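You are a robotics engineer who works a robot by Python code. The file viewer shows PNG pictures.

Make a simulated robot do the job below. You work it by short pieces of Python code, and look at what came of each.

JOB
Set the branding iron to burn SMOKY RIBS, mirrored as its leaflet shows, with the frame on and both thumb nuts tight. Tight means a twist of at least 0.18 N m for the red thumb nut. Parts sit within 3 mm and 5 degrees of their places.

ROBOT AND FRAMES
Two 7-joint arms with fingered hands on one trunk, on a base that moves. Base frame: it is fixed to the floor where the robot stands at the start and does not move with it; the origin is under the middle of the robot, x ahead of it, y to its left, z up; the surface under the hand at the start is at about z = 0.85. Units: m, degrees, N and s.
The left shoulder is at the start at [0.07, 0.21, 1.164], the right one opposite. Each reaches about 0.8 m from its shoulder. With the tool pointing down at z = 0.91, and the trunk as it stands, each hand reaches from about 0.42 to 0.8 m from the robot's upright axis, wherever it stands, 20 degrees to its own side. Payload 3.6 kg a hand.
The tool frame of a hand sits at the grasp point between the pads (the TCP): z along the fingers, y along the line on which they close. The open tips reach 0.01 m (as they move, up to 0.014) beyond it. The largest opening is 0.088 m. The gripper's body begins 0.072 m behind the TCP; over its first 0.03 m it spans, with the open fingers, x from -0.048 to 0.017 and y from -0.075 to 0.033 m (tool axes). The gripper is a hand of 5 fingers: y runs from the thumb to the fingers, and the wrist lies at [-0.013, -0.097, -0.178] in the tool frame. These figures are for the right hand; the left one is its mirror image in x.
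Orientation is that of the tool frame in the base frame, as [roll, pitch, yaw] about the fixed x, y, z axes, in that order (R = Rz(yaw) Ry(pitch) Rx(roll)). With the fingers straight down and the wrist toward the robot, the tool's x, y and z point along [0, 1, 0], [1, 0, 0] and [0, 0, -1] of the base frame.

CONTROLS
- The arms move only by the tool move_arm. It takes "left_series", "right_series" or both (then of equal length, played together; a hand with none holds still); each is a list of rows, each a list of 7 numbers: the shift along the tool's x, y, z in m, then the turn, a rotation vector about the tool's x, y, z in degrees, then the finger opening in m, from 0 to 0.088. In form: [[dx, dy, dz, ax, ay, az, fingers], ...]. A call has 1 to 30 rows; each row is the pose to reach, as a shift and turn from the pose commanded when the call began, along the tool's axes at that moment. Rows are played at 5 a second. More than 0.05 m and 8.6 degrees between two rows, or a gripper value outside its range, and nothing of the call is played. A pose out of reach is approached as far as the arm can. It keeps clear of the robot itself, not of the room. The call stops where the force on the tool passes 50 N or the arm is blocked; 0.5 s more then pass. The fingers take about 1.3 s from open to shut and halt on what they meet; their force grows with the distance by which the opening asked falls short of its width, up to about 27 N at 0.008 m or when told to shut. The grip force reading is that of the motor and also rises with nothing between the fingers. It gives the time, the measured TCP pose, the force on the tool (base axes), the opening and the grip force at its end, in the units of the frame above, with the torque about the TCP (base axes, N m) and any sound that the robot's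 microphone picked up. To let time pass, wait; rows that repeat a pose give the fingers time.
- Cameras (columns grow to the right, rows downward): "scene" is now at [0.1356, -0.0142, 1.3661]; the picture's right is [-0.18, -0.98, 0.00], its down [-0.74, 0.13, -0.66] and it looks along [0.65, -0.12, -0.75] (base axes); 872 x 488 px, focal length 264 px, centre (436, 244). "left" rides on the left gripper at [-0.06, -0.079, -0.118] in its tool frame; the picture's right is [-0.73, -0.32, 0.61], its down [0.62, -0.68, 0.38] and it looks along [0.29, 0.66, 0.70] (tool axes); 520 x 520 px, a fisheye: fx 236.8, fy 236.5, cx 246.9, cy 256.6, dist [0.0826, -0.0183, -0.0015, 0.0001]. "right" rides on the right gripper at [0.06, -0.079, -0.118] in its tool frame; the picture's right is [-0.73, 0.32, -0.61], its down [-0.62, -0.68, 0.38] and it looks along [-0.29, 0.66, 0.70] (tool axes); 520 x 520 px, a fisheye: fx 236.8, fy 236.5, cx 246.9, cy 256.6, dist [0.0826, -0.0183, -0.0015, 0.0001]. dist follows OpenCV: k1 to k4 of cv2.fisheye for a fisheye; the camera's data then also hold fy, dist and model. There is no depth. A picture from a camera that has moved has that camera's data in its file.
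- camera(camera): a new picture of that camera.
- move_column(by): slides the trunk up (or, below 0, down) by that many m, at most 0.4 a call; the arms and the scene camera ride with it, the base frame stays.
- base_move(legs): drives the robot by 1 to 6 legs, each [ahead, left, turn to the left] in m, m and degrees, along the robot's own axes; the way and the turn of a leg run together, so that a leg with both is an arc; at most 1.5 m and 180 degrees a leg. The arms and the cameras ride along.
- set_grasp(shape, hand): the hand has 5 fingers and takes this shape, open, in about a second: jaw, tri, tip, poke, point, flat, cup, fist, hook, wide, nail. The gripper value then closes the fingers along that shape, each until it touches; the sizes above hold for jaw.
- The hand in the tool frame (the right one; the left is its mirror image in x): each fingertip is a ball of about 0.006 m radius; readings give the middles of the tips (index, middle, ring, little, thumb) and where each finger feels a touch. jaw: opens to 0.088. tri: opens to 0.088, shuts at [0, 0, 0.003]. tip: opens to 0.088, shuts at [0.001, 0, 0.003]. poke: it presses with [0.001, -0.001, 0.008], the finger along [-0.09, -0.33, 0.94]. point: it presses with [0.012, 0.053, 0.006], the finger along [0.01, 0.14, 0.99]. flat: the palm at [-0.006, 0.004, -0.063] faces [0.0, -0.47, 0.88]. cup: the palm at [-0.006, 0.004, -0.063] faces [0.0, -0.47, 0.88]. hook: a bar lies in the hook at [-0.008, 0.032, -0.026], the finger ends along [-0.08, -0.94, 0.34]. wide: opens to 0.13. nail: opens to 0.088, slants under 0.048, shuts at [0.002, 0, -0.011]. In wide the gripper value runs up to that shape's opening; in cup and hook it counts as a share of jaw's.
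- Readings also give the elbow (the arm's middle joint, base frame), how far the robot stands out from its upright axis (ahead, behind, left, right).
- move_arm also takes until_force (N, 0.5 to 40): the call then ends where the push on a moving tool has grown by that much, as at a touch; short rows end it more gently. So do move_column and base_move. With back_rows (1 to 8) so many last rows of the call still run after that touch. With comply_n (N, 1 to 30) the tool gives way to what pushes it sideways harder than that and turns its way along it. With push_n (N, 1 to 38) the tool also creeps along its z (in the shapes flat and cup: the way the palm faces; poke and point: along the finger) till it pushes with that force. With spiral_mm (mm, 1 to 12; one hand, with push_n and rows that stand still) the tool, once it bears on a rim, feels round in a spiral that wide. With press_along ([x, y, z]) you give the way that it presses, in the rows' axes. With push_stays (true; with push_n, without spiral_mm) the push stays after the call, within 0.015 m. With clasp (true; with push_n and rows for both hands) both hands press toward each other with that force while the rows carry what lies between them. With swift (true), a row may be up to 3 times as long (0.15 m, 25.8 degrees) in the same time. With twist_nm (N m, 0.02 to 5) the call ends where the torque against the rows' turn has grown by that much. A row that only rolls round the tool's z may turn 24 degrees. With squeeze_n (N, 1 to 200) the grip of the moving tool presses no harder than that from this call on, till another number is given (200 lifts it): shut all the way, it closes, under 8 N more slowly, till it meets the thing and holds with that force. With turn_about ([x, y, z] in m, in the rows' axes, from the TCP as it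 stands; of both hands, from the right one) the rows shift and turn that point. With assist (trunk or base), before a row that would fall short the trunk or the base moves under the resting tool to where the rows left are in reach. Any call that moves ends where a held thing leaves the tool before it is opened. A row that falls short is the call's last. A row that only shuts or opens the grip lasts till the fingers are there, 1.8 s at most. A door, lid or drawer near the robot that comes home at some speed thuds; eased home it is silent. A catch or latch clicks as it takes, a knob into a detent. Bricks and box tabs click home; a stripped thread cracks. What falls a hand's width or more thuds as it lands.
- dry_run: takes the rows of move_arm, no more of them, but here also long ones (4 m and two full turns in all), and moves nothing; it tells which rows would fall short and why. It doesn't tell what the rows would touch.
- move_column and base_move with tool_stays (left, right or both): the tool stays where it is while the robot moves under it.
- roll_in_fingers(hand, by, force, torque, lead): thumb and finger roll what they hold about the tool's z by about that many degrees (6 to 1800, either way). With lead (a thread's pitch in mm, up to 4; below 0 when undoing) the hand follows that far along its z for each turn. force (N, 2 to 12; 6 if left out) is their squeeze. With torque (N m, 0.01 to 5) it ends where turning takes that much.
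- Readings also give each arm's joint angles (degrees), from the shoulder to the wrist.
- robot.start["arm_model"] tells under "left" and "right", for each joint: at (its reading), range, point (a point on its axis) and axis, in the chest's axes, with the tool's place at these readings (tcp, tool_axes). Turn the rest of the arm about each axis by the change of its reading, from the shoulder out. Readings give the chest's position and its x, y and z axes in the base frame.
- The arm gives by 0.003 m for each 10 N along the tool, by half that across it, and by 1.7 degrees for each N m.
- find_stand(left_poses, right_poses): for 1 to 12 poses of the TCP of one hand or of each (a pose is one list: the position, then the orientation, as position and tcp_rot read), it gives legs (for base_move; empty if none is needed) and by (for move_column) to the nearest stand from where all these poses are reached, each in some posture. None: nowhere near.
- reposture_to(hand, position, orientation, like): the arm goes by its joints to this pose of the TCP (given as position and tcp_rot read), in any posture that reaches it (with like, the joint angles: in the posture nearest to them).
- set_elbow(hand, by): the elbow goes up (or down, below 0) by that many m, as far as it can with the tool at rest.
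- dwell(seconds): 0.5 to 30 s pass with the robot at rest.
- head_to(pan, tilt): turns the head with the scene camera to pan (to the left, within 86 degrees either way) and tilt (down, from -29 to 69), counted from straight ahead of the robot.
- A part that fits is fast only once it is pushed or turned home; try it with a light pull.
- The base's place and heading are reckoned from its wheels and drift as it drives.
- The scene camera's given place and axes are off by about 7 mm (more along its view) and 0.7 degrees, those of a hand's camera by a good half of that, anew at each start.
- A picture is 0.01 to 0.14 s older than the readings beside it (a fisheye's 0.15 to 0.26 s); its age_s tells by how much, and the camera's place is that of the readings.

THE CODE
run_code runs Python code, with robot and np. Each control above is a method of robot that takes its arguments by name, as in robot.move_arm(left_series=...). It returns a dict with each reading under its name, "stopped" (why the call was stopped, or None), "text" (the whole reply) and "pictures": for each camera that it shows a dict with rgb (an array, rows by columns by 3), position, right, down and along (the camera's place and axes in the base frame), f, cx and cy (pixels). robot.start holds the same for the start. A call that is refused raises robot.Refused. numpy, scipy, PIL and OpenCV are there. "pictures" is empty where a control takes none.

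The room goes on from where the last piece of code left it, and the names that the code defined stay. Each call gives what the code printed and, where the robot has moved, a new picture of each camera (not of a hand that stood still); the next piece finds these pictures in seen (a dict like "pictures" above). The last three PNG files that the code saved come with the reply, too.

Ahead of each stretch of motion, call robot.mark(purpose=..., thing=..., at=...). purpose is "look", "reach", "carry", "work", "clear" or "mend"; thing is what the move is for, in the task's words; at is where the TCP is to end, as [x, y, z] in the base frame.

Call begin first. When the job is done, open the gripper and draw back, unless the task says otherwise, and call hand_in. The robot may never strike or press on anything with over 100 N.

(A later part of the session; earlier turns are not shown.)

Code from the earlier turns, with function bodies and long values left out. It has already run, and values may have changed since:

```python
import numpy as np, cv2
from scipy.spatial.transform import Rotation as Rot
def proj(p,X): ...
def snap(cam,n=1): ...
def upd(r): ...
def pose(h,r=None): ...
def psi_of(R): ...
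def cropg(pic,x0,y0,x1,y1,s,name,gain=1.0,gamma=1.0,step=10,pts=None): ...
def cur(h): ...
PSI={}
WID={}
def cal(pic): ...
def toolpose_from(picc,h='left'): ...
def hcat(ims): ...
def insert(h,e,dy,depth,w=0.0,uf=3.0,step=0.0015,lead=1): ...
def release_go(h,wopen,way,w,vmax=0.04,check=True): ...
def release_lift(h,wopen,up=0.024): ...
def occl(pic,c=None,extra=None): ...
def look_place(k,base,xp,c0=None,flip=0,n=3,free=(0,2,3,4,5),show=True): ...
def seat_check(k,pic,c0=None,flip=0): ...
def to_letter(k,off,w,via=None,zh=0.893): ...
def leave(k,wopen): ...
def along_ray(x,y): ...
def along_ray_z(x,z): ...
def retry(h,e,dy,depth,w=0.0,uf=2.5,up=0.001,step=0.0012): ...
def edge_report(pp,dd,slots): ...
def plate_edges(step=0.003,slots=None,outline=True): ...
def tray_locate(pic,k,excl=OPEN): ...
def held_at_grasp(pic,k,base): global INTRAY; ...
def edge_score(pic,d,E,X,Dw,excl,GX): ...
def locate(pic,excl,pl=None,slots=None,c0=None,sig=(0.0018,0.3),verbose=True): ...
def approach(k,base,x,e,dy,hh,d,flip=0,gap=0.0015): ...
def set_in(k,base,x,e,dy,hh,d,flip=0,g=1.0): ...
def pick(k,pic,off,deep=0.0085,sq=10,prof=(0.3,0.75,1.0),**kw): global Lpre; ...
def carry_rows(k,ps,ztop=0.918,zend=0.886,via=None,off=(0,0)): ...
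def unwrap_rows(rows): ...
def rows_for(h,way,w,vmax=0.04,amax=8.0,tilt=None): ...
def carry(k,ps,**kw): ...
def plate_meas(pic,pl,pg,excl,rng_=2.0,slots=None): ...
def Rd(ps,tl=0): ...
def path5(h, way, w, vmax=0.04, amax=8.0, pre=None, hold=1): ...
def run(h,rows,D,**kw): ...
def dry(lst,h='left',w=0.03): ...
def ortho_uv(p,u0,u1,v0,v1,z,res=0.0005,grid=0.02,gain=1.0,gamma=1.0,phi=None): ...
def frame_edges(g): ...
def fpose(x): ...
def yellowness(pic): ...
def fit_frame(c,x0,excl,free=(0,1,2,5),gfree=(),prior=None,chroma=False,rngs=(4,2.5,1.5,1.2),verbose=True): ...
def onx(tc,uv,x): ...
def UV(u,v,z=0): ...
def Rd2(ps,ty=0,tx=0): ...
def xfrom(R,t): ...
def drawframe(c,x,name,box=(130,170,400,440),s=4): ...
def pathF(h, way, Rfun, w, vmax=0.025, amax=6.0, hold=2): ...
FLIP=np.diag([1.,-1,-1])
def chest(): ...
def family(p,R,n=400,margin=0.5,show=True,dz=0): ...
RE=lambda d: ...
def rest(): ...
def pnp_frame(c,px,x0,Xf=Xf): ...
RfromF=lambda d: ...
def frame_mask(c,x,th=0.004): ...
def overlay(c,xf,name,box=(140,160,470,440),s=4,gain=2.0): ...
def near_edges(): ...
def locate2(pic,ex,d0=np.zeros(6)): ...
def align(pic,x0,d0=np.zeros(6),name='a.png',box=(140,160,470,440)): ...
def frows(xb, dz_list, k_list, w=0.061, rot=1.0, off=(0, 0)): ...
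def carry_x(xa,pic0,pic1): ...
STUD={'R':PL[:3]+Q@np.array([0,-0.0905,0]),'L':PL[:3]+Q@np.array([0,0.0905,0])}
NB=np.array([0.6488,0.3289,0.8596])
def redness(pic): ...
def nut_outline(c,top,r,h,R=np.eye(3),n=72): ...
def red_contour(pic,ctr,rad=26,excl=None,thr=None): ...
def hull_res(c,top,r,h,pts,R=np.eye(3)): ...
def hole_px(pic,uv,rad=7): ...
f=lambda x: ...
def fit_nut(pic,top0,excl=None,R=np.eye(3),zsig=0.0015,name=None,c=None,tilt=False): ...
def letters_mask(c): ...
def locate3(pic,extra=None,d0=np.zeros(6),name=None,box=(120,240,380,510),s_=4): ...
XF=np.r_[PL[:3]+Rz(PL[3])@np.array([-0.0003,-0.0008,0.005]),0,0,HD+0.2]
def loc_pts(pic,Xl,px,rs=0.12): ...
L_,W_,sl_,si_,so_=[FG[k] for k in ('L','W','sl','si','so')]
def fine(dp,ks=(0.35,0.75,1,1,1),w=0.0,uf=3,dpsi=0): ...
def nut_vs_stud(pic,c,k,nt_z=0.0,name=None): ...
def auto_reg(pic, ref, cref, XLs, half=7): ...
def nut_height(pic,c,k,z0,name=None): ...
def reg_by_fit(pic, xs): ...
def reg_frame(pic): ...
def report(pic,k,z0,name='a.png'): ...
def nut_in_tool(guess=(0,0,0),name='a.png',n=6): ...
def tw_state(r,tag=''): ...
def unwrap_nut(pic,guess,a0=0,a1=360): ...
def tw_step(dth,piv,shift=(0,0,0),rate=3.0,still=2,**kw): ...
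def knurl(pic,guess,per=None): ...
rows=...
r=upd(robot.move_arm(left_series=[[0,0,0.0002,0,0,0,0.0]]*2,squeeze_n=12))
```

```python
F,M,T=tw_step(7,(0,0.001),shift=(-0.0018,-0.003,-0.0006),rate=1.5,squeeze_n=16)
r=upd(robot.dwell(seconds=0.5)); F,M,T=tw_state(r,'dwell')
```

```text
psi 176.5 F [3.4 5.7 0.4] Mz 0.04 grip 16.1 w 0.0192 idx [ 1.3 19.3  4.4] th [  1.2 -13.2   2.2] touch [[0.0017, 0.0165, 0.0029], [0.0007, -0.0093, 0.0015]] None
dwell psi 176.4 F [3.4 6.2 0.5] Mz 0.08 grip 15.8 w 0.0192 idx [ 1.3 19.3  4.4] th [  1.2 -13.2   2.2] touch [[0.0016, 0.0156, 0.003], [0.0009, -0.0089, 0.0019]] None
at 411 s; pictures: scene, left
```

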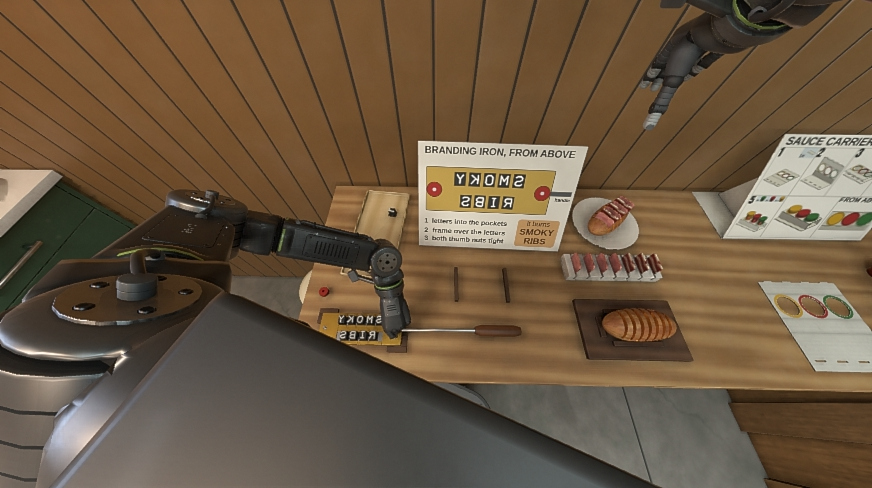

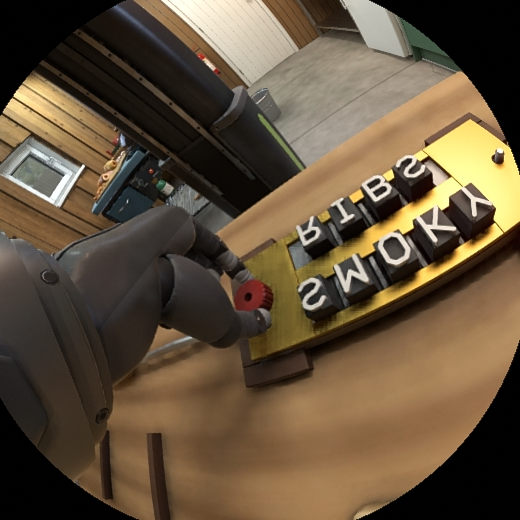

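```python
print(robot.dry_run(left_series=[[0,0,0,0,0,a,0.0] for a in (8,16,24,32)])['text'].split('\n')[0])
F,M,T=tw_step(9,(0.001,0.005),shift=(0,0,0),rate=2)
r=upd(robot.dwell(seconds=0.5)); F,M,T=tw_state(r,'dwell')
```

```text
every row is in reach
 psi 167.4 F [3.9 5.  2.3] Mz 0.10 grip 15.8 w 0.0192 idx [ 1.3 19.3  4.4] th [  0.  -12.9   2. ] touch [[0.0007, 0.0161, 0.0032], [-0.0011, -0.0093, 0.0023]] None
dwell psi 167.3 F [4.5 4.9 2.4] Mz 0.14 grip 15.6 w 0.0191 idx [ 1.3 19.3  4.4] th [  0.  -12.9   2. ] touch [[0.0002, 0.015, 0.0032], [0.0008, -0.0094, 0.0023]] None
at 413 s; pictures: scene, left
```

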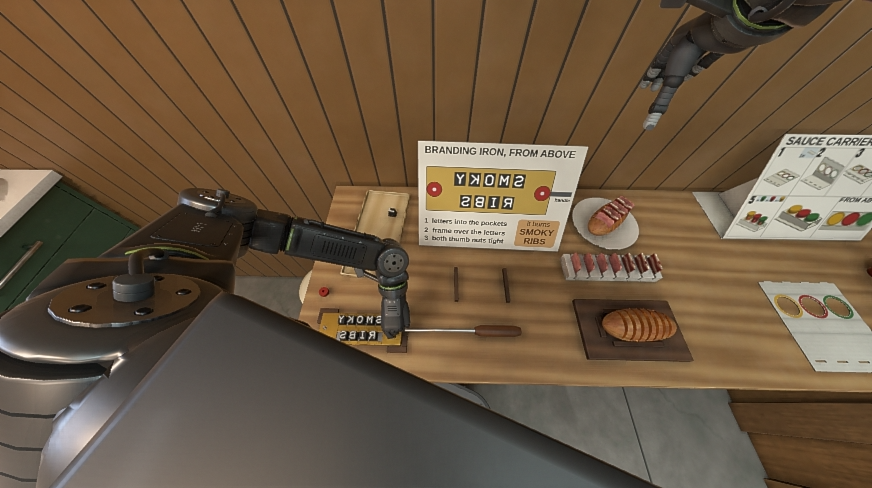

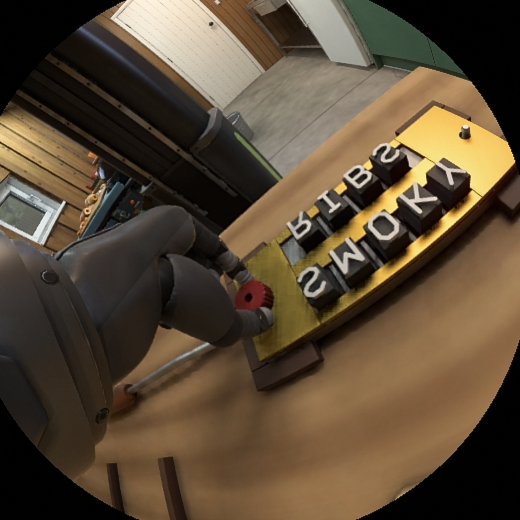

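```python
F,M,T=tw_step(9,(0.0005,0.005),shift=(0,-0.0003,0.0006),rate=2)
r=upd(robot.dwell(seconds=0.5)); F,M,T=tw_state(r,'dwell')
print(robot.dry_run(left_series=[[0,0,0,0,0,a,0.0] for a in (6,12,18,24)])['text'].split('\n')[0])
```

```text
psi 158.3 F [-0.7  3.5 -0.9] Mz 0.10 grip 15.4 w 0.0185 idx [-3.3 14.6  3.4] th [  0.9 -11.1   1.9] touch [[-0.0019, 0.0138, 0.0036], [0.0006, -0.0086, 0.0024]] None
dwell psi 158.3 F [-1.   3.7 -0.5] Mz 0.05 grip 16.0 w 0.0184 idx [-3.3 14.6  3.4] th [  0.9 -11.1   1.9] touch [[-0.0019, 0.0139, 0.0039], [0.0015, -0.0097, 0.0017]] None
every row is in reach
at 415 s; pictures: scene, left
```

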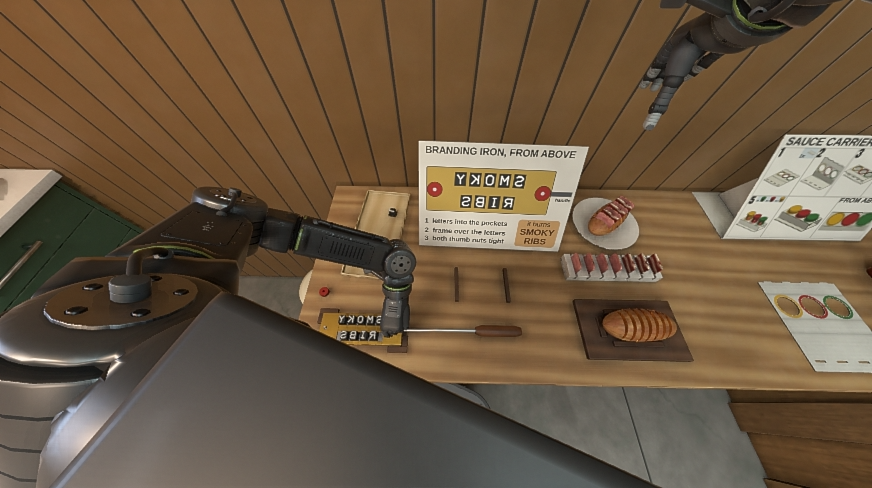

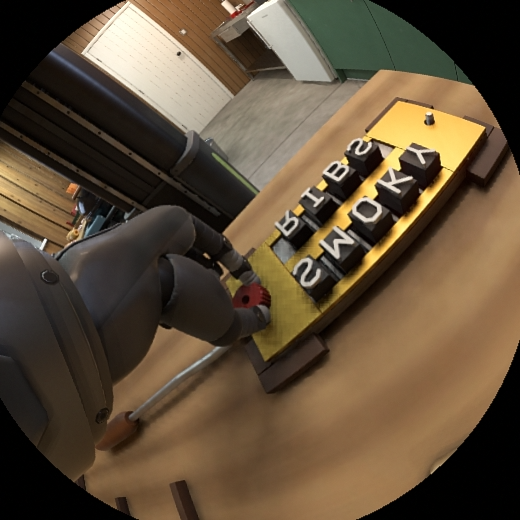

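```python
e,_=nut_in_tool((0.003,0.003,0),name=None)
t=e.copy(); t[1]+=0.002; t[2]=0
rows=[[float(t[0]*0.3),float(t[1]*0.5),-0.0005,0,0,0,0.032]]
for k,a in ((0.8,-3),(1,-10),(1,-18),(1,-26),(1,-33),(1,-38),(1,-40),(1,-40)):
    rows.append([float(t[0]*k),float(t[1]*k),-0.001 if a>-39 else -0.0003,0,0,float(a),0.032])
r=upd(robot.move_arm(left_series=rows)); WID['left']=0.032; print(r['stopped']); print(r['text'][:560])
e,Lb17=nut_in_tool()
```

```text
nut top [0.4975 0.1485 0.8734] tilt [-0.  0.] n 62 med res 1.02
nut in tool [6.4 6.2 4.3]
None
time_s: 417.1
left_position: [0.4994, 0.1496, 0.8779]
left_tcp_rot: [177.7, -0.1, -71.6]
left_ft_force: [0.1, 0.2, 2.8]
left_moment: [-0.02, -0.08, -0.01]
left_width: 0.0322
left_finger_force: 0.1
left_shape: tip
left_fingertips: [[-0.0004, 0.0216, 0.0034], [0.0063, -0.0027, -0.0395], [0.021, -0.0057, -0.0471], [0.0306, -0.0065, -0.052], [-0.0003, -0.0234, 0.0032]]
left_touch: [-, -, -, -, [-0.0028, -0.0263, 0.0103]]
left_joint angles: [37.4, 59.6, -91.9, 108.9, 92.2, -48.2, -92.9]
left_elbow: [0.6164, 0.4058, 1.2282]
right_position: [0.5977, -0.275, 1.3
nut top [0.5002 0.1493 0.8779] tilt [0. 0.] n 72 med res 0.24
nut in tool [ 0.9 -2.   1. ]
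at 417 s; pictures: scene, left, a.png
```

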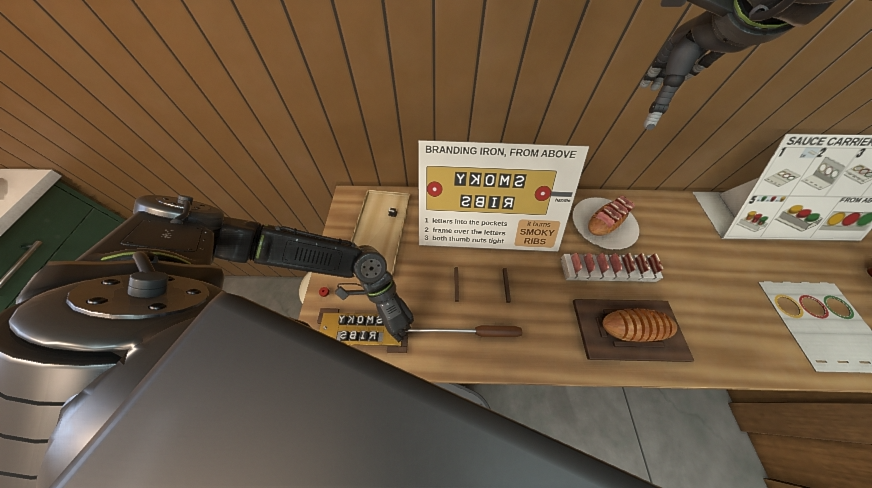

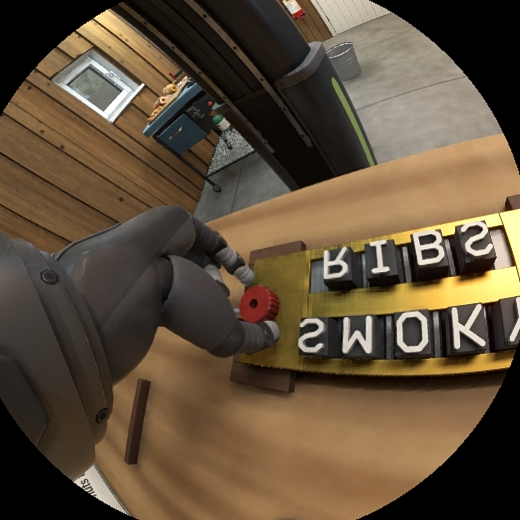

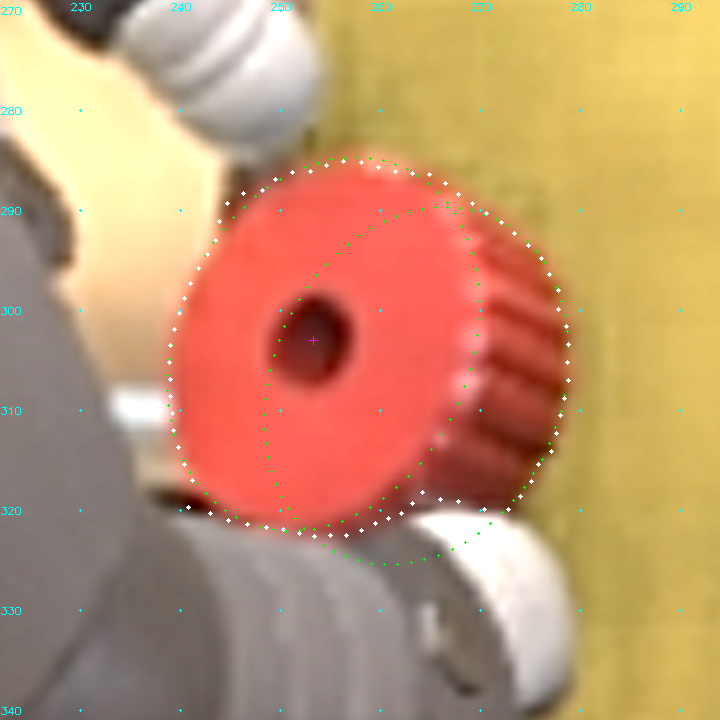

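```python
def brisk(shift,deg=36,rate=7.0,p=0.005,nm=0.21,sq=12,lift=0.0005):
    shift=np.array(shift,float); rows=[[*map(float,shift*0.7),0,0,0,0.028],[*map(float,shift),0,0,0,0.0]]
    r=upd(robot.move_arm(left_series=rows,squeeze_n=sq)); WID['left']=0.0; tw_state(r,'shut')
    if r['stopped']: return r
    n=int(np.ceil(deg/rate)); piv=np.array([0,p,0.]); rows=[]
    for i in range(1,n+1):
        a=deg*i/n; t=piv-Rot.from_euler('z',a,degrees=True).as_matrix()@piv-[0,0,lift]; rows.append([*map(float,t),0,0,float(a),0.0])
    r=upd(robot.move_arm(left_series=rows,twist_nm=nm)); tw_state(r,'twist'); print([l for l in r['text'].split('\n') if 'sound' in l or 'heard' in l]); return r
r=brisk([0.0003,-0.0022,0.0])
```

```text
shut psi -161.6 F [-0.8 -2.3 -1.1] Mz -0.02 grip 12.2 w 0.024 idx [ 0.2 15.5  2.3] th [ -0.3 -16.5   1.8] touch [[-0.0004, 0.0126, 0.0018], [-0.0003, -0.0136, 0.0023]] None
twist psi 162.0 F [-2.4 -0.7 -0.5] Mz 0.01 grip 12.2 w 0.02 idx [ 0.1 13.5  1.9] th [ -2.2 -12.1   1.2] touch [[0.0006, 0.0128, 0.0024], [-0.0025, -0.0118, 0.0004]] None
[]
at 421 s; pictures: scene, left
```

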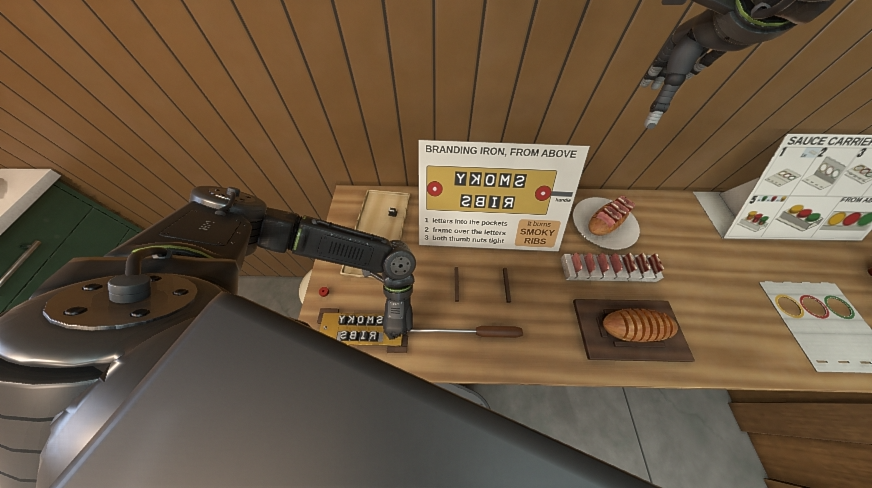

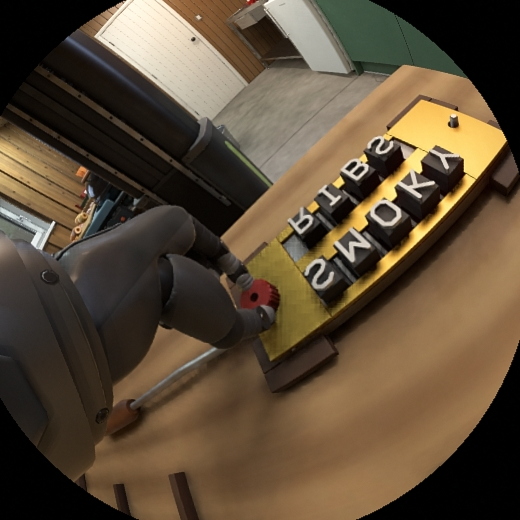

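```python
print([k for k in r if 'sound' in k or 'mic' in k]); print(r['text'][-300:])
robot.mark(purpose='mend',thing='red thumb nut',at=[*map(float,STUD['R'][:2]),0.878])
rows=[[0,0,0,0,0,0,0.034]]+[[-0.003*k,0,-z,1.0*k,0,float(a),0.034] for k,z,a in ((0.5,0.004,-2),(1,0.010,-8),(1,0.016,-16),(1,0.019,-24),(1,0.020,-32),(1,0.020,-39),(1,0.020,-43))]
r=upd(robot.move_arm(left_series=rows)); print(r['stopped'],r['left_position'],r['left_tcp_rot'])
r=upd(robot.set_grasp(shape='tri',hand='left'))
r=upd(robot.move_arm(left_series=[[0,0,z,0,0,0,w] for z,w in ((0,0.07),(0.001,0.05),(0.002,0.034),(0.004,0.034),(0.007,0.034),(0.009,0.034),(0.009,0.034))])); WID['left']=0.034
print(r['stopped']); print(r['text'][:560])
e,Lb18=nut_in_tool((0,0,0.011))
```

```text
[]
 -80.0]
trunk travel left (down, up): [-0.907, 0.033]
robot x, y, heading: [0.208, 0.1312, -35.2]
stands out: [0.623, 0.267, 0.495, 0.431]
chest position: [0.2076, 0.1333, 1.3712]
chest axes: [[0.8147, -0.5799, -0.0025], [0.5799, 0.8147, -0.0009], [0.0025, -0.0007, 1.0]]
head pan, tilt: [21.9, 58.0]
None [0.5033, 0.1481, 0.8984] [178.6, -0.1, -64.7]
None
time_s: 428.8
left_position: [0.502, 0.1483, 0.8895]
left_tcp_rot: [178.5, -0.3, -64.8]
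left_ft_force: [0.1, -0.2, -1.2]
left_moment: [0.0, 0.01, 0.0]
left_width: 0.0341
left_finger_force: 0.0
left_shape: tri
left_fingertips: [[-0.0076, 0.0238, 0.0039], [0.0077, 0.0232, 0.003], [0.0218, -0.0059, -0.0459], [0.0306, -0.0071, -0.051], [-0.0002, -0.0237, 0.0028]]
left_joint angles: [38.1, 62.5, -92.6, 112.3, 90.7, -43.6, -86.1]
left_elbow: [0.6161, 0.4161, 1.2383]
right_position: [0.5985, -0.2757, 1.3403]
right_tcp_rot: [-179.9, 0.0, 54.5]
right_ft_force: [-
nut top [0.5007 0.1489 0.8774] tilt [0. 0.] n 72 med res 0.33
nut in tool [-0.6  0.  11.2]
at 429 s; pictures: scene, left, a.png
```

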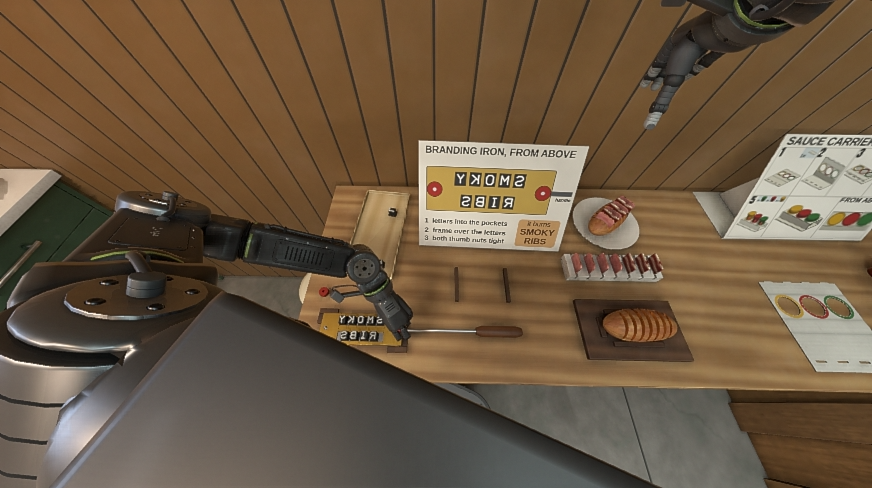

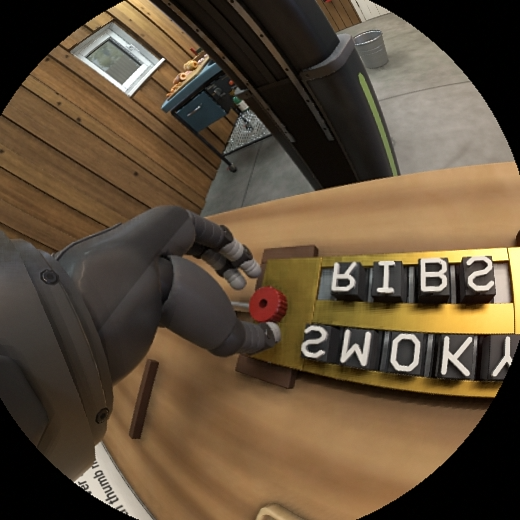

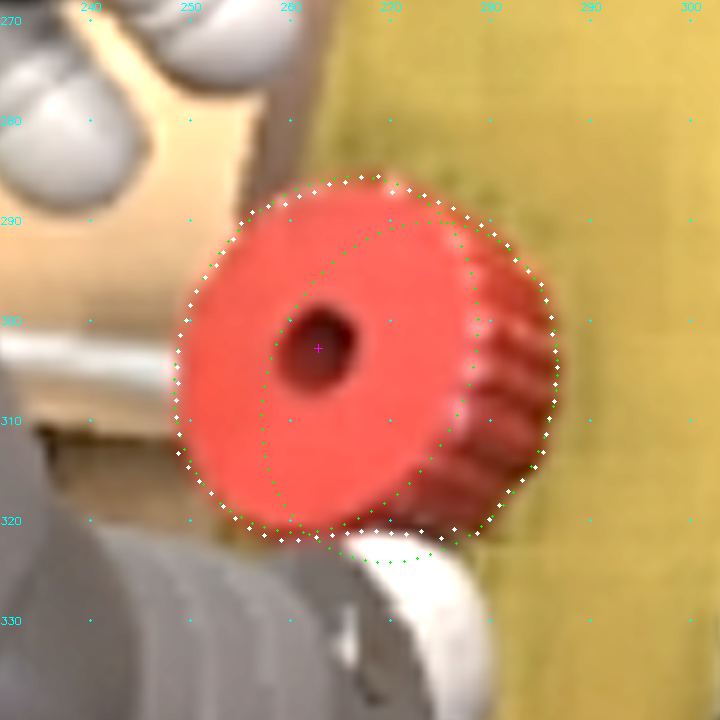

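```python
robot.mark(purpose='work',thing='red thumb nut',at=[*map(float,STUD['R'][:2]),0.878])
rows=[[-0.0004,-0.0005,z,0,0,0,0.031] for z in (0.003,0.006,0.0085,0.010,0.011,0.0118,0.0125)]
r=upd(robot.move_arm(left_series=rows,until_force=2.5)); WID['left']=0.031; print(r['stopped']); print(r['text'][:520])
e,Lb19=nut_in_tool()
def tw_state(r,tag=''):
    p,R=pose('left',r); F=R.T@np.array(r.get('left_mean force') or r['left_ft_force']); M=R.T@np.array(r['left_moment']); T=np.array(r['left_fingertips']); tc=r.get('left_touch')
    print(tag,'psi %.1f'%psi_of(R),'F',F.round(1),'Mz %.2f'%-M[2],'grip',r['left_finger_force'],'w',r['left_width'],'tips',(T[[0,1,4]]*1e3).round(1).tolist(),'touch',None if tc is None else [tc[0],tc[1],tc[4]],r['stopped'])
    tail=r['text'].split('head pan, tilt')[1].split('\n')[1:]
    if tail: print('   tail:',tail)
    return F,-M[2],T
if abs(e[0])<0.002 and abs(e[1])<0.003 and e[2]<0.0016:
    r=brisk([float(e[0]),float(e[1]-0.0008),0.0],deg=40,rate=5,p=0.004,nm=0.22,sq=14)
```

```text
None
time_s: 430.4
left_position: [0.5018, 0.1487, 0.8781]
left_tcp_rot: [178.5, -0.4, -64.8]
left_ft_force: [1.2, -0.2, 2.3]
left_moment: [0.05, -0.05, -0.01]
left_width: 0.0316
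left_finger_force: 0.0
left_shape: tri
left_fingertips: [[-0.006, 0.0213, 0.0033], [0.0069, 0.0209, 0.0031], [0.0218, -0.0059, -0.0459], [0.0316, -0.0075, -0.0521], [0.0002, -0.0217, 0.002]]
left_touch: [-, -, -, -, [-0.0032, -0.0254, 0.0094]]
left_joint angles: [37.0, 61.4, -92.7, 110.1, 91.0, -42.8, -87.5]
left_elbow: [0.6167, 0.4126, 1.2348]
nut top [0.5    0.149  0.8772] tilt [ 0. -0.] n 72 med res 0.26
nut in tool [ 0.1  0.8 -0.3]
shut psi -154.8 F [-0.4 -2.1 -3. ] Mz -0.04 grip 13.3 w 0.0222 tips [[-7.4, 15.7, 3.6], [8.0, 15.9, 3.4], [0.3, -16.2, 2.9]] touch [[-0.0058, 0.0134, 0.0017], [0.007, 0.0121, 0.0031], [-0.0006, -0.0128, 0.0025]] None
twist psi 174.0 F [1.2 1.7 0.4] Mz 0.08 grip 13.9 w 0.0158 tips [[-7.3, 13.1, 3.0], [8.7, 11.0, 1.8], [5.0, -10.3, 1.1]] touch [[-0.0063, 0.0125, 0.0035], [0.0052, 0.0094, 0.0088], [0.0044, -0.0081, 0.0015]] stopped in row 7 (left hand): the torque grew by the amount asked; the commanded pose is now the measured one
   tail: ['stopped in row 7 (left hand): the torque grew by the amount asked; the commanded pose is now the measured one']
[]
at 434 s; pictures: scene, left, a.png
```

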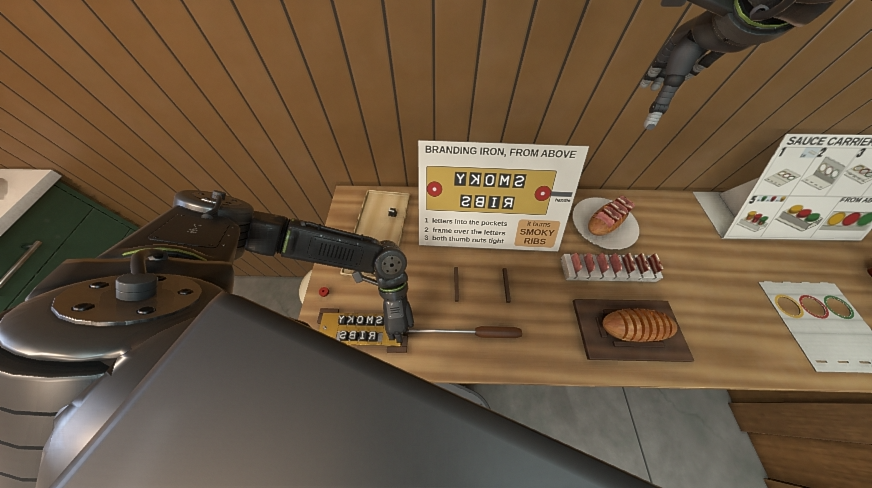

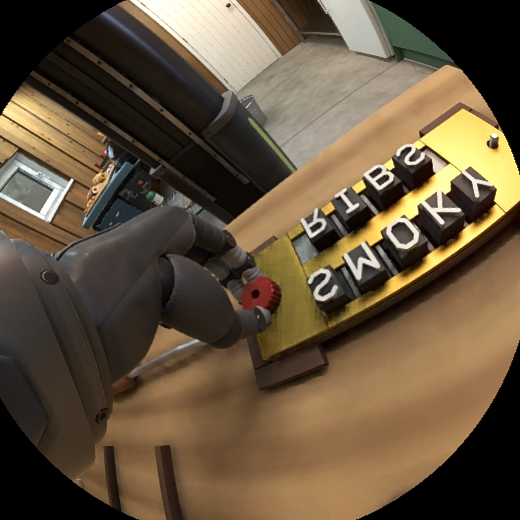

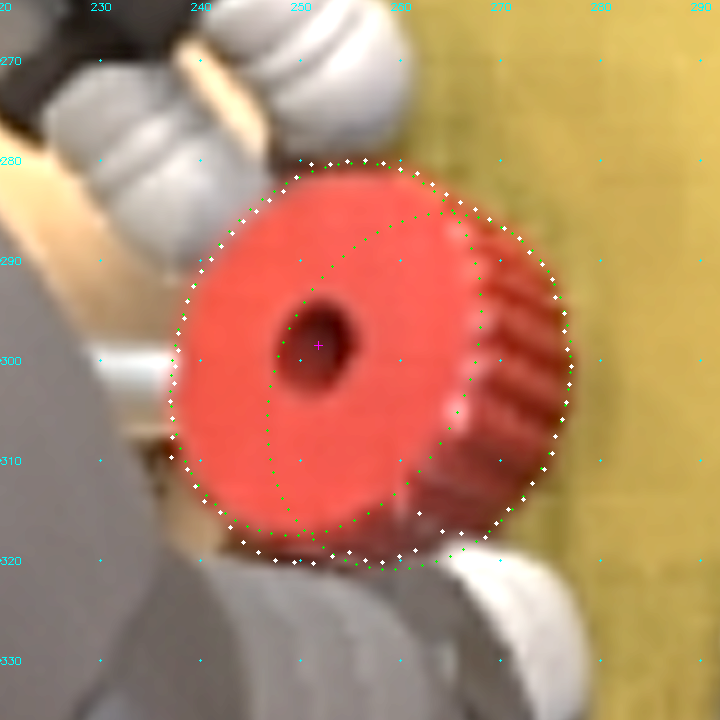

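```python
robot.mark(purpose='reach',thing='red thumb nut',at=[0.6488,0.3289,0.86])
p0,R0_=pose('left'); e0=Rot.from_matrix(R0_@FLIP).as_euler('xyz',degrees=True); print(e0)
way=[[*p0,*e0],[p0[0],p0[1],0.888,*e0],[p0[0]+0.004,p0[1]+0.006,0.902,0,0,e0[2]+8],[0.56,0.22,0.915,0,0,-30],[0.635,0.31,0.902,0,0,36],[0.6488,0.3289,0.882,0,0,45]]
rows,D=pathF('left',way,RE,[0.034,0.04,0.06,0.08,0.086],vmax=0.035,amax=8,hold=0)
rows=[[0,0,0,0,0,0,0.034]]+rows
t=robot.dry_run(left_series=rows)['text'].split('\n')[0]; print(len(rows),t)
if 'every row is in reach' in t:
    r=upd(robot.move_arm(left_series=rows)); print(r['stopped'],r['left_position'],r['left_tcp_rot'],r['left_joint angles']); PSI['left']=-45
    r=upd(robot.set_grasp(shape='tip',hand='left')); WID['left']=0.088
    print(r['text'][:480])
    Lc1=snap('left',8); c=cal(Lc1); pc,Rc=toolpose_from(c)
    nB,_=fit_nut(Lc1,NB,name='a.png',zsig=0.001); print('in tool',(Rc.T@(nB-pc)*1000).round(1))
```

```text
[ -1.3  -1.1 -96. ]
21 every row is in reach
None [0.6494, 0.3294, 0.8814] [180.0, 0.2, 45.1] [-61.6, 71.4, 0.6, 107.7, 150.4, 10.9, -87.7]
time_s: 445.2
left_position: [0.6496, 0.3295, 0.8815]
left_tcp_rot: [180.0, 0.1, 45.1]
left_ft_force: [-0.2, -0.3, 0.2]
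left_moment: [0.0, 0.01, 0.01]
left_width: 0.0822
left_finger_force: 0.1
left_shape: tip
left_fingertips: [[-0.0003, 0.0491, 0.0021], [0.0071, -0.0031, -0.0357], [0.021, -0.0065, -0.0462], [0.0306, -0.0059, -0.0528], [0.0007, -0.0496, 0.0017]]
left_joint angles: [-61.6, 71.4, 0.7, 107.7, 150.6, 10.9, -88.0]
left_elbow: [0.491, 0.5416, 1.3007]
right_position:
nut top [0.6496 0.3309 0.8601] tilt [-0.  0.] n 72 med res 0.15
in tool [ 0.4  1.4 20.9]
at 445 s; pictures: scene, left, a.png
```

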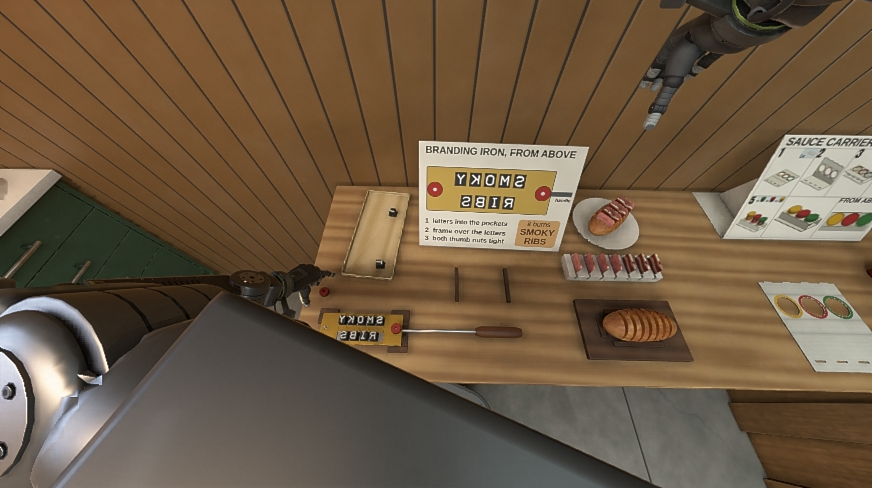

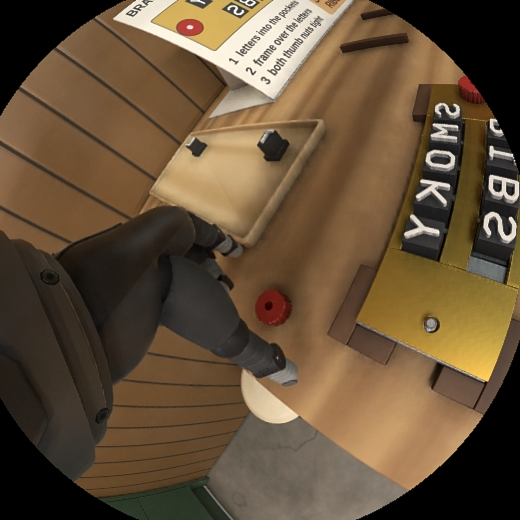

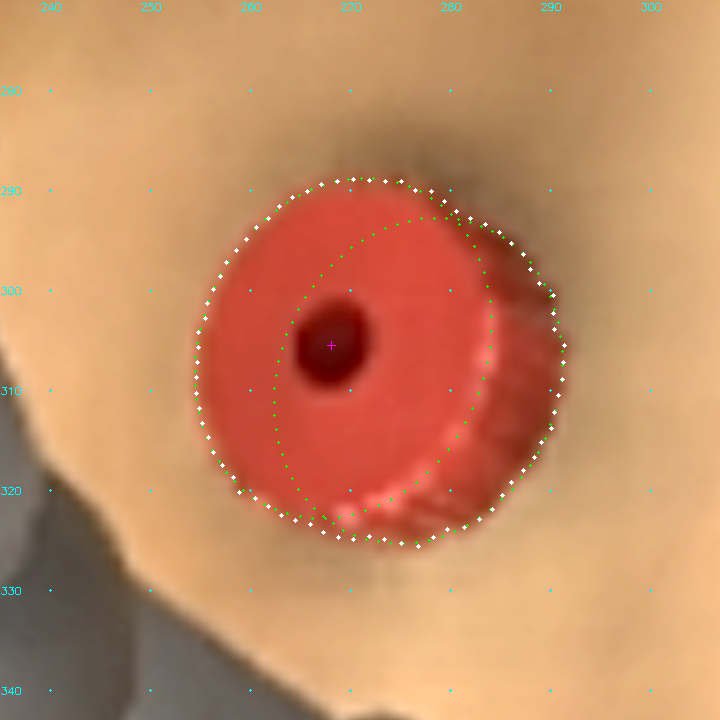

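```python
S_=STUD['L']
base=[[*nB[:2],0.86,-45],[*nB[:2],0.885,-45]]
for ps in (-15,-45,-70,-104):
    print(ps,dry(base+[[*S_[:2],0.895,ps],[*S_[:2],0.878,ps],[*S_[:2],0.878,ps-45]]))
for a in (-15,-45,-70,-104,-150):
    print(a); F_=family(np.r_[S_[:2],0.88],Rd(a),show=False)
    for qq,e_ in F_:
        if qq[0]<100 and (qq[4]>40 or a>-60): print('   ',qq.round(0),e_.round(2))
```

```text
-15 every row is in reach
-45 every row is in reach
-70 every row is in reach
-104 every row is in reach
-15
    [ -41.  -22.   44.  123. -142.   48.  140.] [0.18 0.29 1.14]
    [-41. -22.  44. 123.  38. -48. -40.] [0.18 0.29 1.14]
    [ -50.  -12.   34.  123. -147.   40.  156.] [0.18 0.35 1.16]
    [-51. -10.  32. 123.  32. -39. -20.] [0.18 0.36 1.16]
    [ -55.   -4.   27.  123. -153.   35.  170.] [0.19 0.39 1.17]
    [-56.  -1.  25. 123.  24. -34.  -4.] [0.19 0.41 1.18]
    [ -59.    5.   21.  123. -163.   31. -171.] [0.21 0.44 1.19]
    [-59.   7.  20. 123.  15. -31.  11.] [0.21 0.44 1.19]
    [-62.  14.  16. 123.   6. -29.  26.] [0.23 0.47 1.21]
    [-64.  20.  13. 123.  -3. -29.  41.] [0.25 0.5  1.22]
    [-65.  29.   8. 123. -15. -31.  60.] [0.29 0.52 1.24]
    [ -66.   31.    7.  123.  164.   31. -117.] [0.29 0.52 1.24]
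    [-64.  59. -11. 123. -37. -45. 106.] [0.42 0.55 1.28]
    [-60.  66. -19. 123. 142.  50. -65.] [0.46 0.55 1.28]
    [-56.  70. -25. 123. -39. -53. 119.] [0.48 0.54 1.29]
    [  50.   73. -146.  123.  143.   72.  -34.] [0.6  0.46 1.29]
    [  50.   73. -146.  123.  -37.  -72.  146.] [0.6  0.46 1.29]
    [-46.  75. -38. 123. 141.  56. -55.] [0.51 0.53 1.29]
    [-39.  77. -47. 123. -39. -58. 127.] [0.52 0.53 1.29]
    [  36.   77. -130.  123.  -38.  -68.  141.] [0.58 0.48 1.29]
    [-31.  78. -55. 123. 141.  60. -51.] [0.53 0.52 1.29]
    [  32.   78. -125.  123.  142.   68.  -40.] [0.58 0.49 1.29]
    [  22.   79. -114.  123.  -38.  -66.  138.] [0.57 0.49 1.29]
    [-17.  80. -72. 123. 141.  62. -48.] [0.54 0.51 1.29]
    [-18.  80. -71. 123. -39. -62. 132.] [0.54 0.51 1.29]
    [  17.   80. -108.  123.  141.   66.  -43.] [0.57 0.5  1.29]
    [ -1.  80. -88. 123. 141.  63. -46.] [0.55 0.51 1.29]
    [  8.  80. -99. 123. -39. -65. 136.] [0.56 0.5  1.29]
-45
    [ -26.  -22.   63.  118. -131.   78.  101.] [0.24 0.25 1.1 ]
    [-27. -22.  61. 118.  50. -77. -78.] [0.23 0.26 1.1 ]
    [-40. -12.  47. 118.  56. -64. -68.] [0.21 0.33 1.13]
    [ -45.   -8.   42.  118. -123.   58.  117.] [0.21 0.36 1.14]
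    [-52.   2.  33. 118.  59. -47. -55.] [0.21 0.42 1.17]
    [ -56.    8.   29.  118. -121.   40.  131.] [0.22 0.45 1.18]
    [-62.  20.  22. 118.  57. -29. -37.] [0.25 0.49 1.21]
    [ -65.   29.   17.  118. -131.   21.  158.] [0.29 0.52 1.24]
    [-65.  30.  16. 118.  48. -21. -21.] [0.29 0.52 1.24]
    [-65.  77. -16. 118. 122.  32. -62.] [0.51 0.54 1.31]
    [-65.  77. -16. 118. -58. -32. 118.] [0.51 0.54 1.31]
    [-53.  82. -33. 118. 121.  37. -56.] [0.53 0.53 1.32]
    [-51.  82. -34. 118. -59. -37. 124.] [0.53 0.53 1.32]
    [  53.   82. -146.  118.  121.   49.  -46.] [0.58 0.49 1.32]
    [  53.   82. -146.  118.  -59.  -49.  134.] [0.58 0.49 1.32]
    [-40.  84. -48. 118. 121.  39. -54.] [0.54 0.52 1.32]
    [-36.  84. -52. 118. -59. -40. 126.] [0.54 0.52 1.32]
    [-26.  85. -63. 118. 121.  41. -53.] [0.55 0.52 1.32]
    [  40.   84. -132.  118.  -59.  -47.  132.] [0.58 0.5  1.32]
    [-22.  85. -66. 118. -59. -41. 128.] [0.55 0.52 1.32]
    [  27.   85. -118.  118.  121.   45.  -49.] [0.57 0.5  1.32]
    [ -4.  85. -85. 118. 121.  43. -51.] [0.56 0.51 1.32]
    [  10.   85. -100.  118.  121.   44.  -50.] [0.56 0.51 1.32]
    [  22.   85. -113.  118.  -59.  -45.  131.] [0.57 0.5  1.32]
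    [ -3.  85. -86. 118. -59. -43. 129.] [0.56 0.51 1.32]
-70
    [-36.  -6.  49. 113.  60. -80. -86.] [0.24 0.35 1.11]
    [-47.   6.  37. 113.  68. -66. -79.] [0.24 0.42 1.15]
    [-55.  18.  28. 113.  74. -51. -73.] [0.27 0.48 1.19]
    [-63.  35.  19. 113.  82. -32. -67.] [0.32 0.53 1.24]
    [-65.  83. -16. 113.  93.  20. -47.] [0.54 0.53 1.33]
    [-49.  86. -34. 113.  95.  23. -46.] [0.55 0.52 1.33]
    [-34.  87. -51. 113.  95.  24. -46.] [0.56 0.52 1.33]
    [-15.  88. -71. 113.  96.  25. -46.] [0.56 0.51 1.33]
    [  0.  88. -86. 113.  96.  26. -46.] [0.56 0.51 1.33]
    [  24.   88. -110.  113.   96.   27.  -45.] [0.57 0.51 1.33]
    [  40.   87. -127.  113.   96.   28.  -45.] [0.57 0.51 1.33]
    [  54.   87. -142.  113.   97.   29.  -45.] [0.57 0.5  1.33]
-104
    [-43.  19.  32. 107.  73. -80. -99.] [0.3  0.46 1.15]
    [-51.  32.  23. 107.  83. -65. -96.] [0.34 0.51 1.19]
    [-57.  46.  15. 107.  93. -49. -95.] [0.39 0.54 1.24]
    [ -63.   62.    7.  107.  108.  -33. -100.] [0.45 0.55 1.28]
    [ -65.   75.   -1.  107.  130.  -21. -114.] [0.5  0.54 1.31]
    [ -62.   81.   -8.  107.  150.  -17. -130.] [0.53 0.53 1.32]
-150
    [ -40.   48.    8.  104.   81.  -80. -120.] [0.43 0.51 1.2 ]
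    [ 65.  -0. 135. 104.  99.  80. -49.] [0.62 0.12 1.23]
    [ -41.   62.   -3.  104.   92.  -66. -119.] [0.48 0.53 1.24]
    [ 74.  10. 145. 104.  89.  66. -50.] [0.65 0.16 1.27]
    [ -34.   75.  -21.  104.  103.  -52. -121.] [0.53 0.52 1.28]
    [ -22.   79.  -36.  104.  108.  -47. -123.] [0.55 0.51 1.3 ]
    [  -7.   82.  -54.  104.  112.  -44. -124.] [0.56 0.5  1.3 ]
    [  18.   83.  -82.  104.  116.  -40. -127.] [0.58 0.49 1.31]
    [  37.   83. -103.  104.  120.  -38. -128.] [0.59 0.49 1.32]
    [  51.   82. -118.  104.  122.  -37. -130.] [0.59 0.48 1.32]
    [  64.   81. -133.  104.  126.  -35. -132.] [0.6  0.48 1.32]
at 445 s; pictures: scene
```

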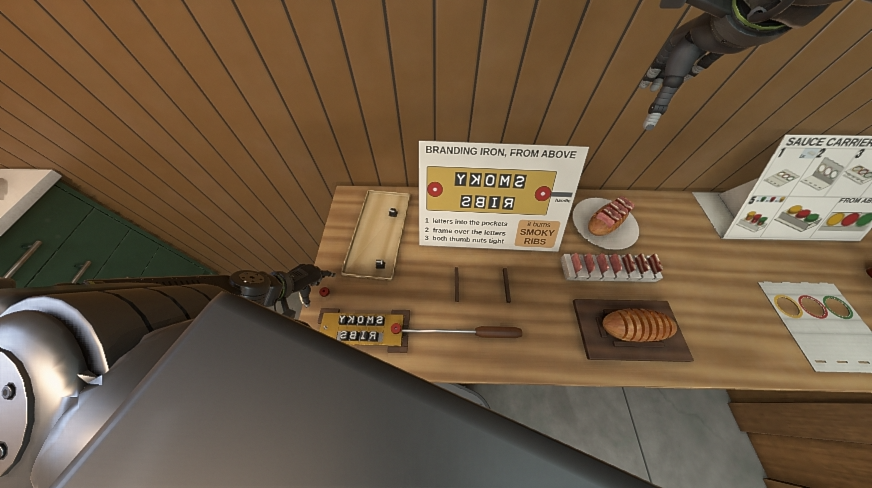

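```python
dx,dy,dz=0.0002,0.0008,0.0203
rows=[[dx*k,dy*k,dz*s,0,0,0,w] for k,s,w in ((0.4,0.08,0.075),(0.8,0.25,0.06),(1,0.48,0.047),(1,0.7,0.038),(1,0.87,0.035),(1,0.96,0.035),(1,1,0.035),(1,1,0.035))]
r=upd(robot.move_arm(left_series=rows,until_force=3)); WID['left']=0.035; print(r['stopped']); print(r['text'][:480])
e,Lc2=nut_in_tool()
if abs(e[0])<0.0018 and abs(e[1])<0.003 and e[2]<0.0013:
    r=upd(robot.move_arm(left_series=[[0,0,0,0,0,0,0.0]]*2,squeeze_n=9)); WID['left']=0.0; print(r['stopped']); print(r['text'][:520])
    e,Lc3=nut_in_tool()
```

```text
None
time_s: 447.4
left_position: [0.6511, 0.3272, 0.8614]
left_tcp_rot: [180.0, 0.1, 45.1]
left_ft_force: [-0.6, 0.0, 0.0]
left_moment: [0.04, -0.03, 0.01]
left_width: 0.0314
left_finger_force: 0.1
left_shape: tip
left_fingertips: [[-0.0001, 0.023, 0.0044], [0.0072, -0.0031, -0.0401], [0.0212, -0.0062, -0.0462], [0.031, -0.0066, -0.052], [-0.0005, -0.024, 0.003]]
left_joint angles: [-50.8, 71.5, -11.4, 103.4, 140.3, 11.2, -77.6]
left_elbow: [0.5005, 0.5359, 1.2859]
right_position
nut top [0.6488 0.3303 0.8611] tilt [-0.  0.] n 72 med res 0.18
nut in tool [ 0.1 -0.7  0.9]
None
time_s: 449.0
left_position: [0.6522, 0.3284, 0.8622]
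left_tcp_rot: [180.0, 0.1, 45.1]
left_ft_force: [-0.8, 0.4, -0.3]
left_mean force: [-0.32, -0.03, 0.14]
left_moment: [-0.02, -0.04, -0.02]
left_width: 0.0213
left_finger_force: 9.3
left_shape: tip
left_fingertips: [[-0.0005, 0.0144, 0.0024], [0.0073, -0.0034, -0.0468], [0.0214, -0.0059, -0.0513], [0.0298, -0.0075, -0.0572], [0.0, -0.0181, 0.0018]]
left_touch: [[-0.0004, 0.012, 0.0029], -, -, -, [0.0013, -0.014, 0.0014]]
left_joint angles: [-50.4, 71.4, -11.6, 10
nut top [0.6505 0.3295 0.86  ] tilt [ 0. -0.] n 72 med res 0.24
nut in tool [ 1.  -0.5  1.1]
at 449 s; pictures: scene, left, a.png
```

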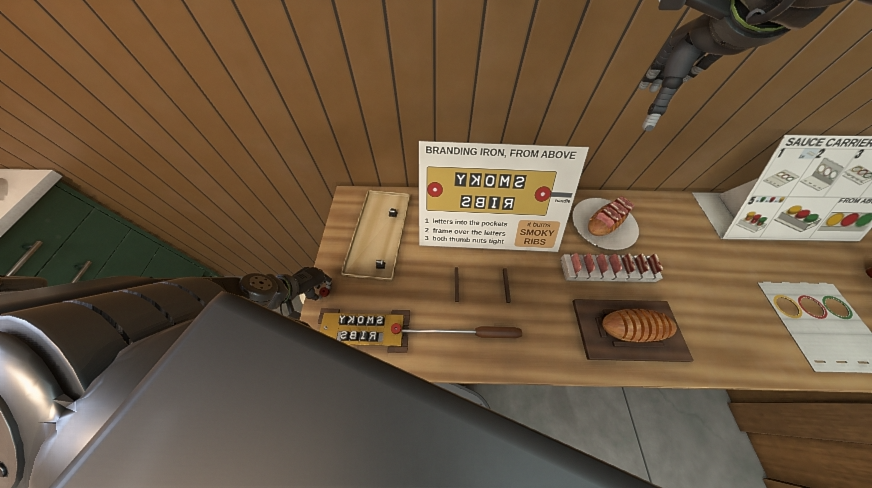

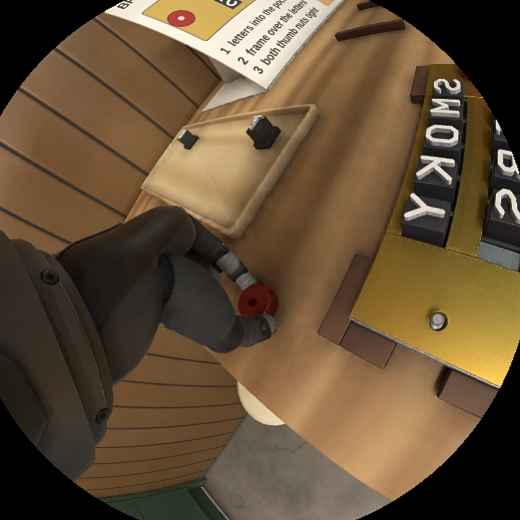

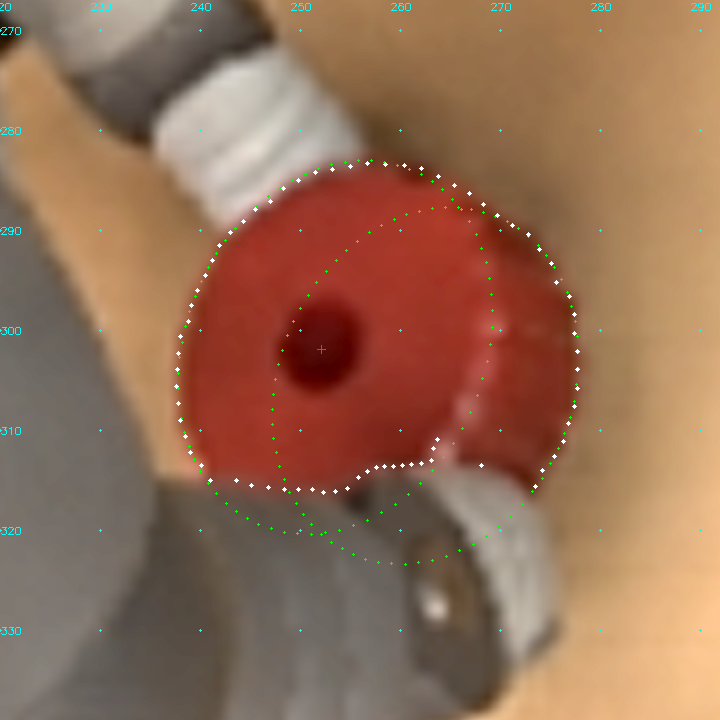

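```python
robot.mark(purpose='carry',thing='red thumb nut',at=[*map(float,STUD['L'][:2]),0.883])
p0,R0_=pose('left'); pe=np.r_[STUD['L'][:2],0.891]
way=[[*p0,0,0,45.1],[p0[0],p0[1],0.870,0,0,45.1],[0.638,0.328,0.888,0,0,45],[0.595,0.326,0.898,0,0,45],[pe[0]+0.008,pe[1],0.895,0,0,45],[*pe,0,0,45]]
rows,D=pathF('left',way,RE,0.0,vmax=0.025,amax=8,hold=2)
t=robot.dry_run(left_series=rows)['text'].split('\n')[0]; print(len(rows),t)
r=upd(robot.move_arm(left_series=rows)); print(r['stopped']); print(r['text'][:560])
Ld=snap('left',10); c=cal(Ld); Rf,tf=fpose(XF)
XLL=np.array([(L_-0.0004,W_-0.0004,-0.0002),(sl_,W_-0.0004,-0.0002),(sl_,so_,0),(sl_,si_,0),(sl_,-si_,0),(L_,-W_,0),(sl_,-W_,0)])
pp=proj(c,XLL@Rf.T+tf); print(pp.round(1),proj(c,STUD['L']+[0,0,0.005]))
cropg(Ld,215,235,365,385,7,'a.png',gain=1.7,gamma=0.8,step=10,pts=pp)
```

```text
10 every row is in reach
None
time_s: 451.3
left_position: [0.5421, 0.3252, 0.8901]
left_tcp_rot: [179.9, -0.1, 45.0]
left_ft_force: [0.1, 0.7, -0.7]
left_mean force: [-0.04, 0.05, 0.55]
left_moment: [0.02, -0.02, 0.0]
left_width: 0.0213
left_finger_force: 9.6
left_shape: tip
left_fingertips: [[-0.0005, 0.0144, 0.0024], [0.0069, -0.002, -0.0491], [0.0208, -0.0047, -0.0547], [0.0297, -0.0047, -0.0585], [0.0, -0.0181, 0.0018]]
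left_touch: [[0.0005, 0.0117, 0.0031], -, -, -, [0.0015, -0.0139, 0.0021]]
left_joint angles: [-55.8, 84.5, -31.6, 120.6, 121.3, 40.0, -55.5]
left_elbow: [0.5415
[[302.7 345.5]
 [335.5 281.2]
 [325.6 277.3]
 [298.9 267. ]
 [282.4 260.6]
 [229.7 298.8]
 [255.5 250.2]] [268.9964 303.5855]
at 451 s; pictures: scene, left, a.png
```

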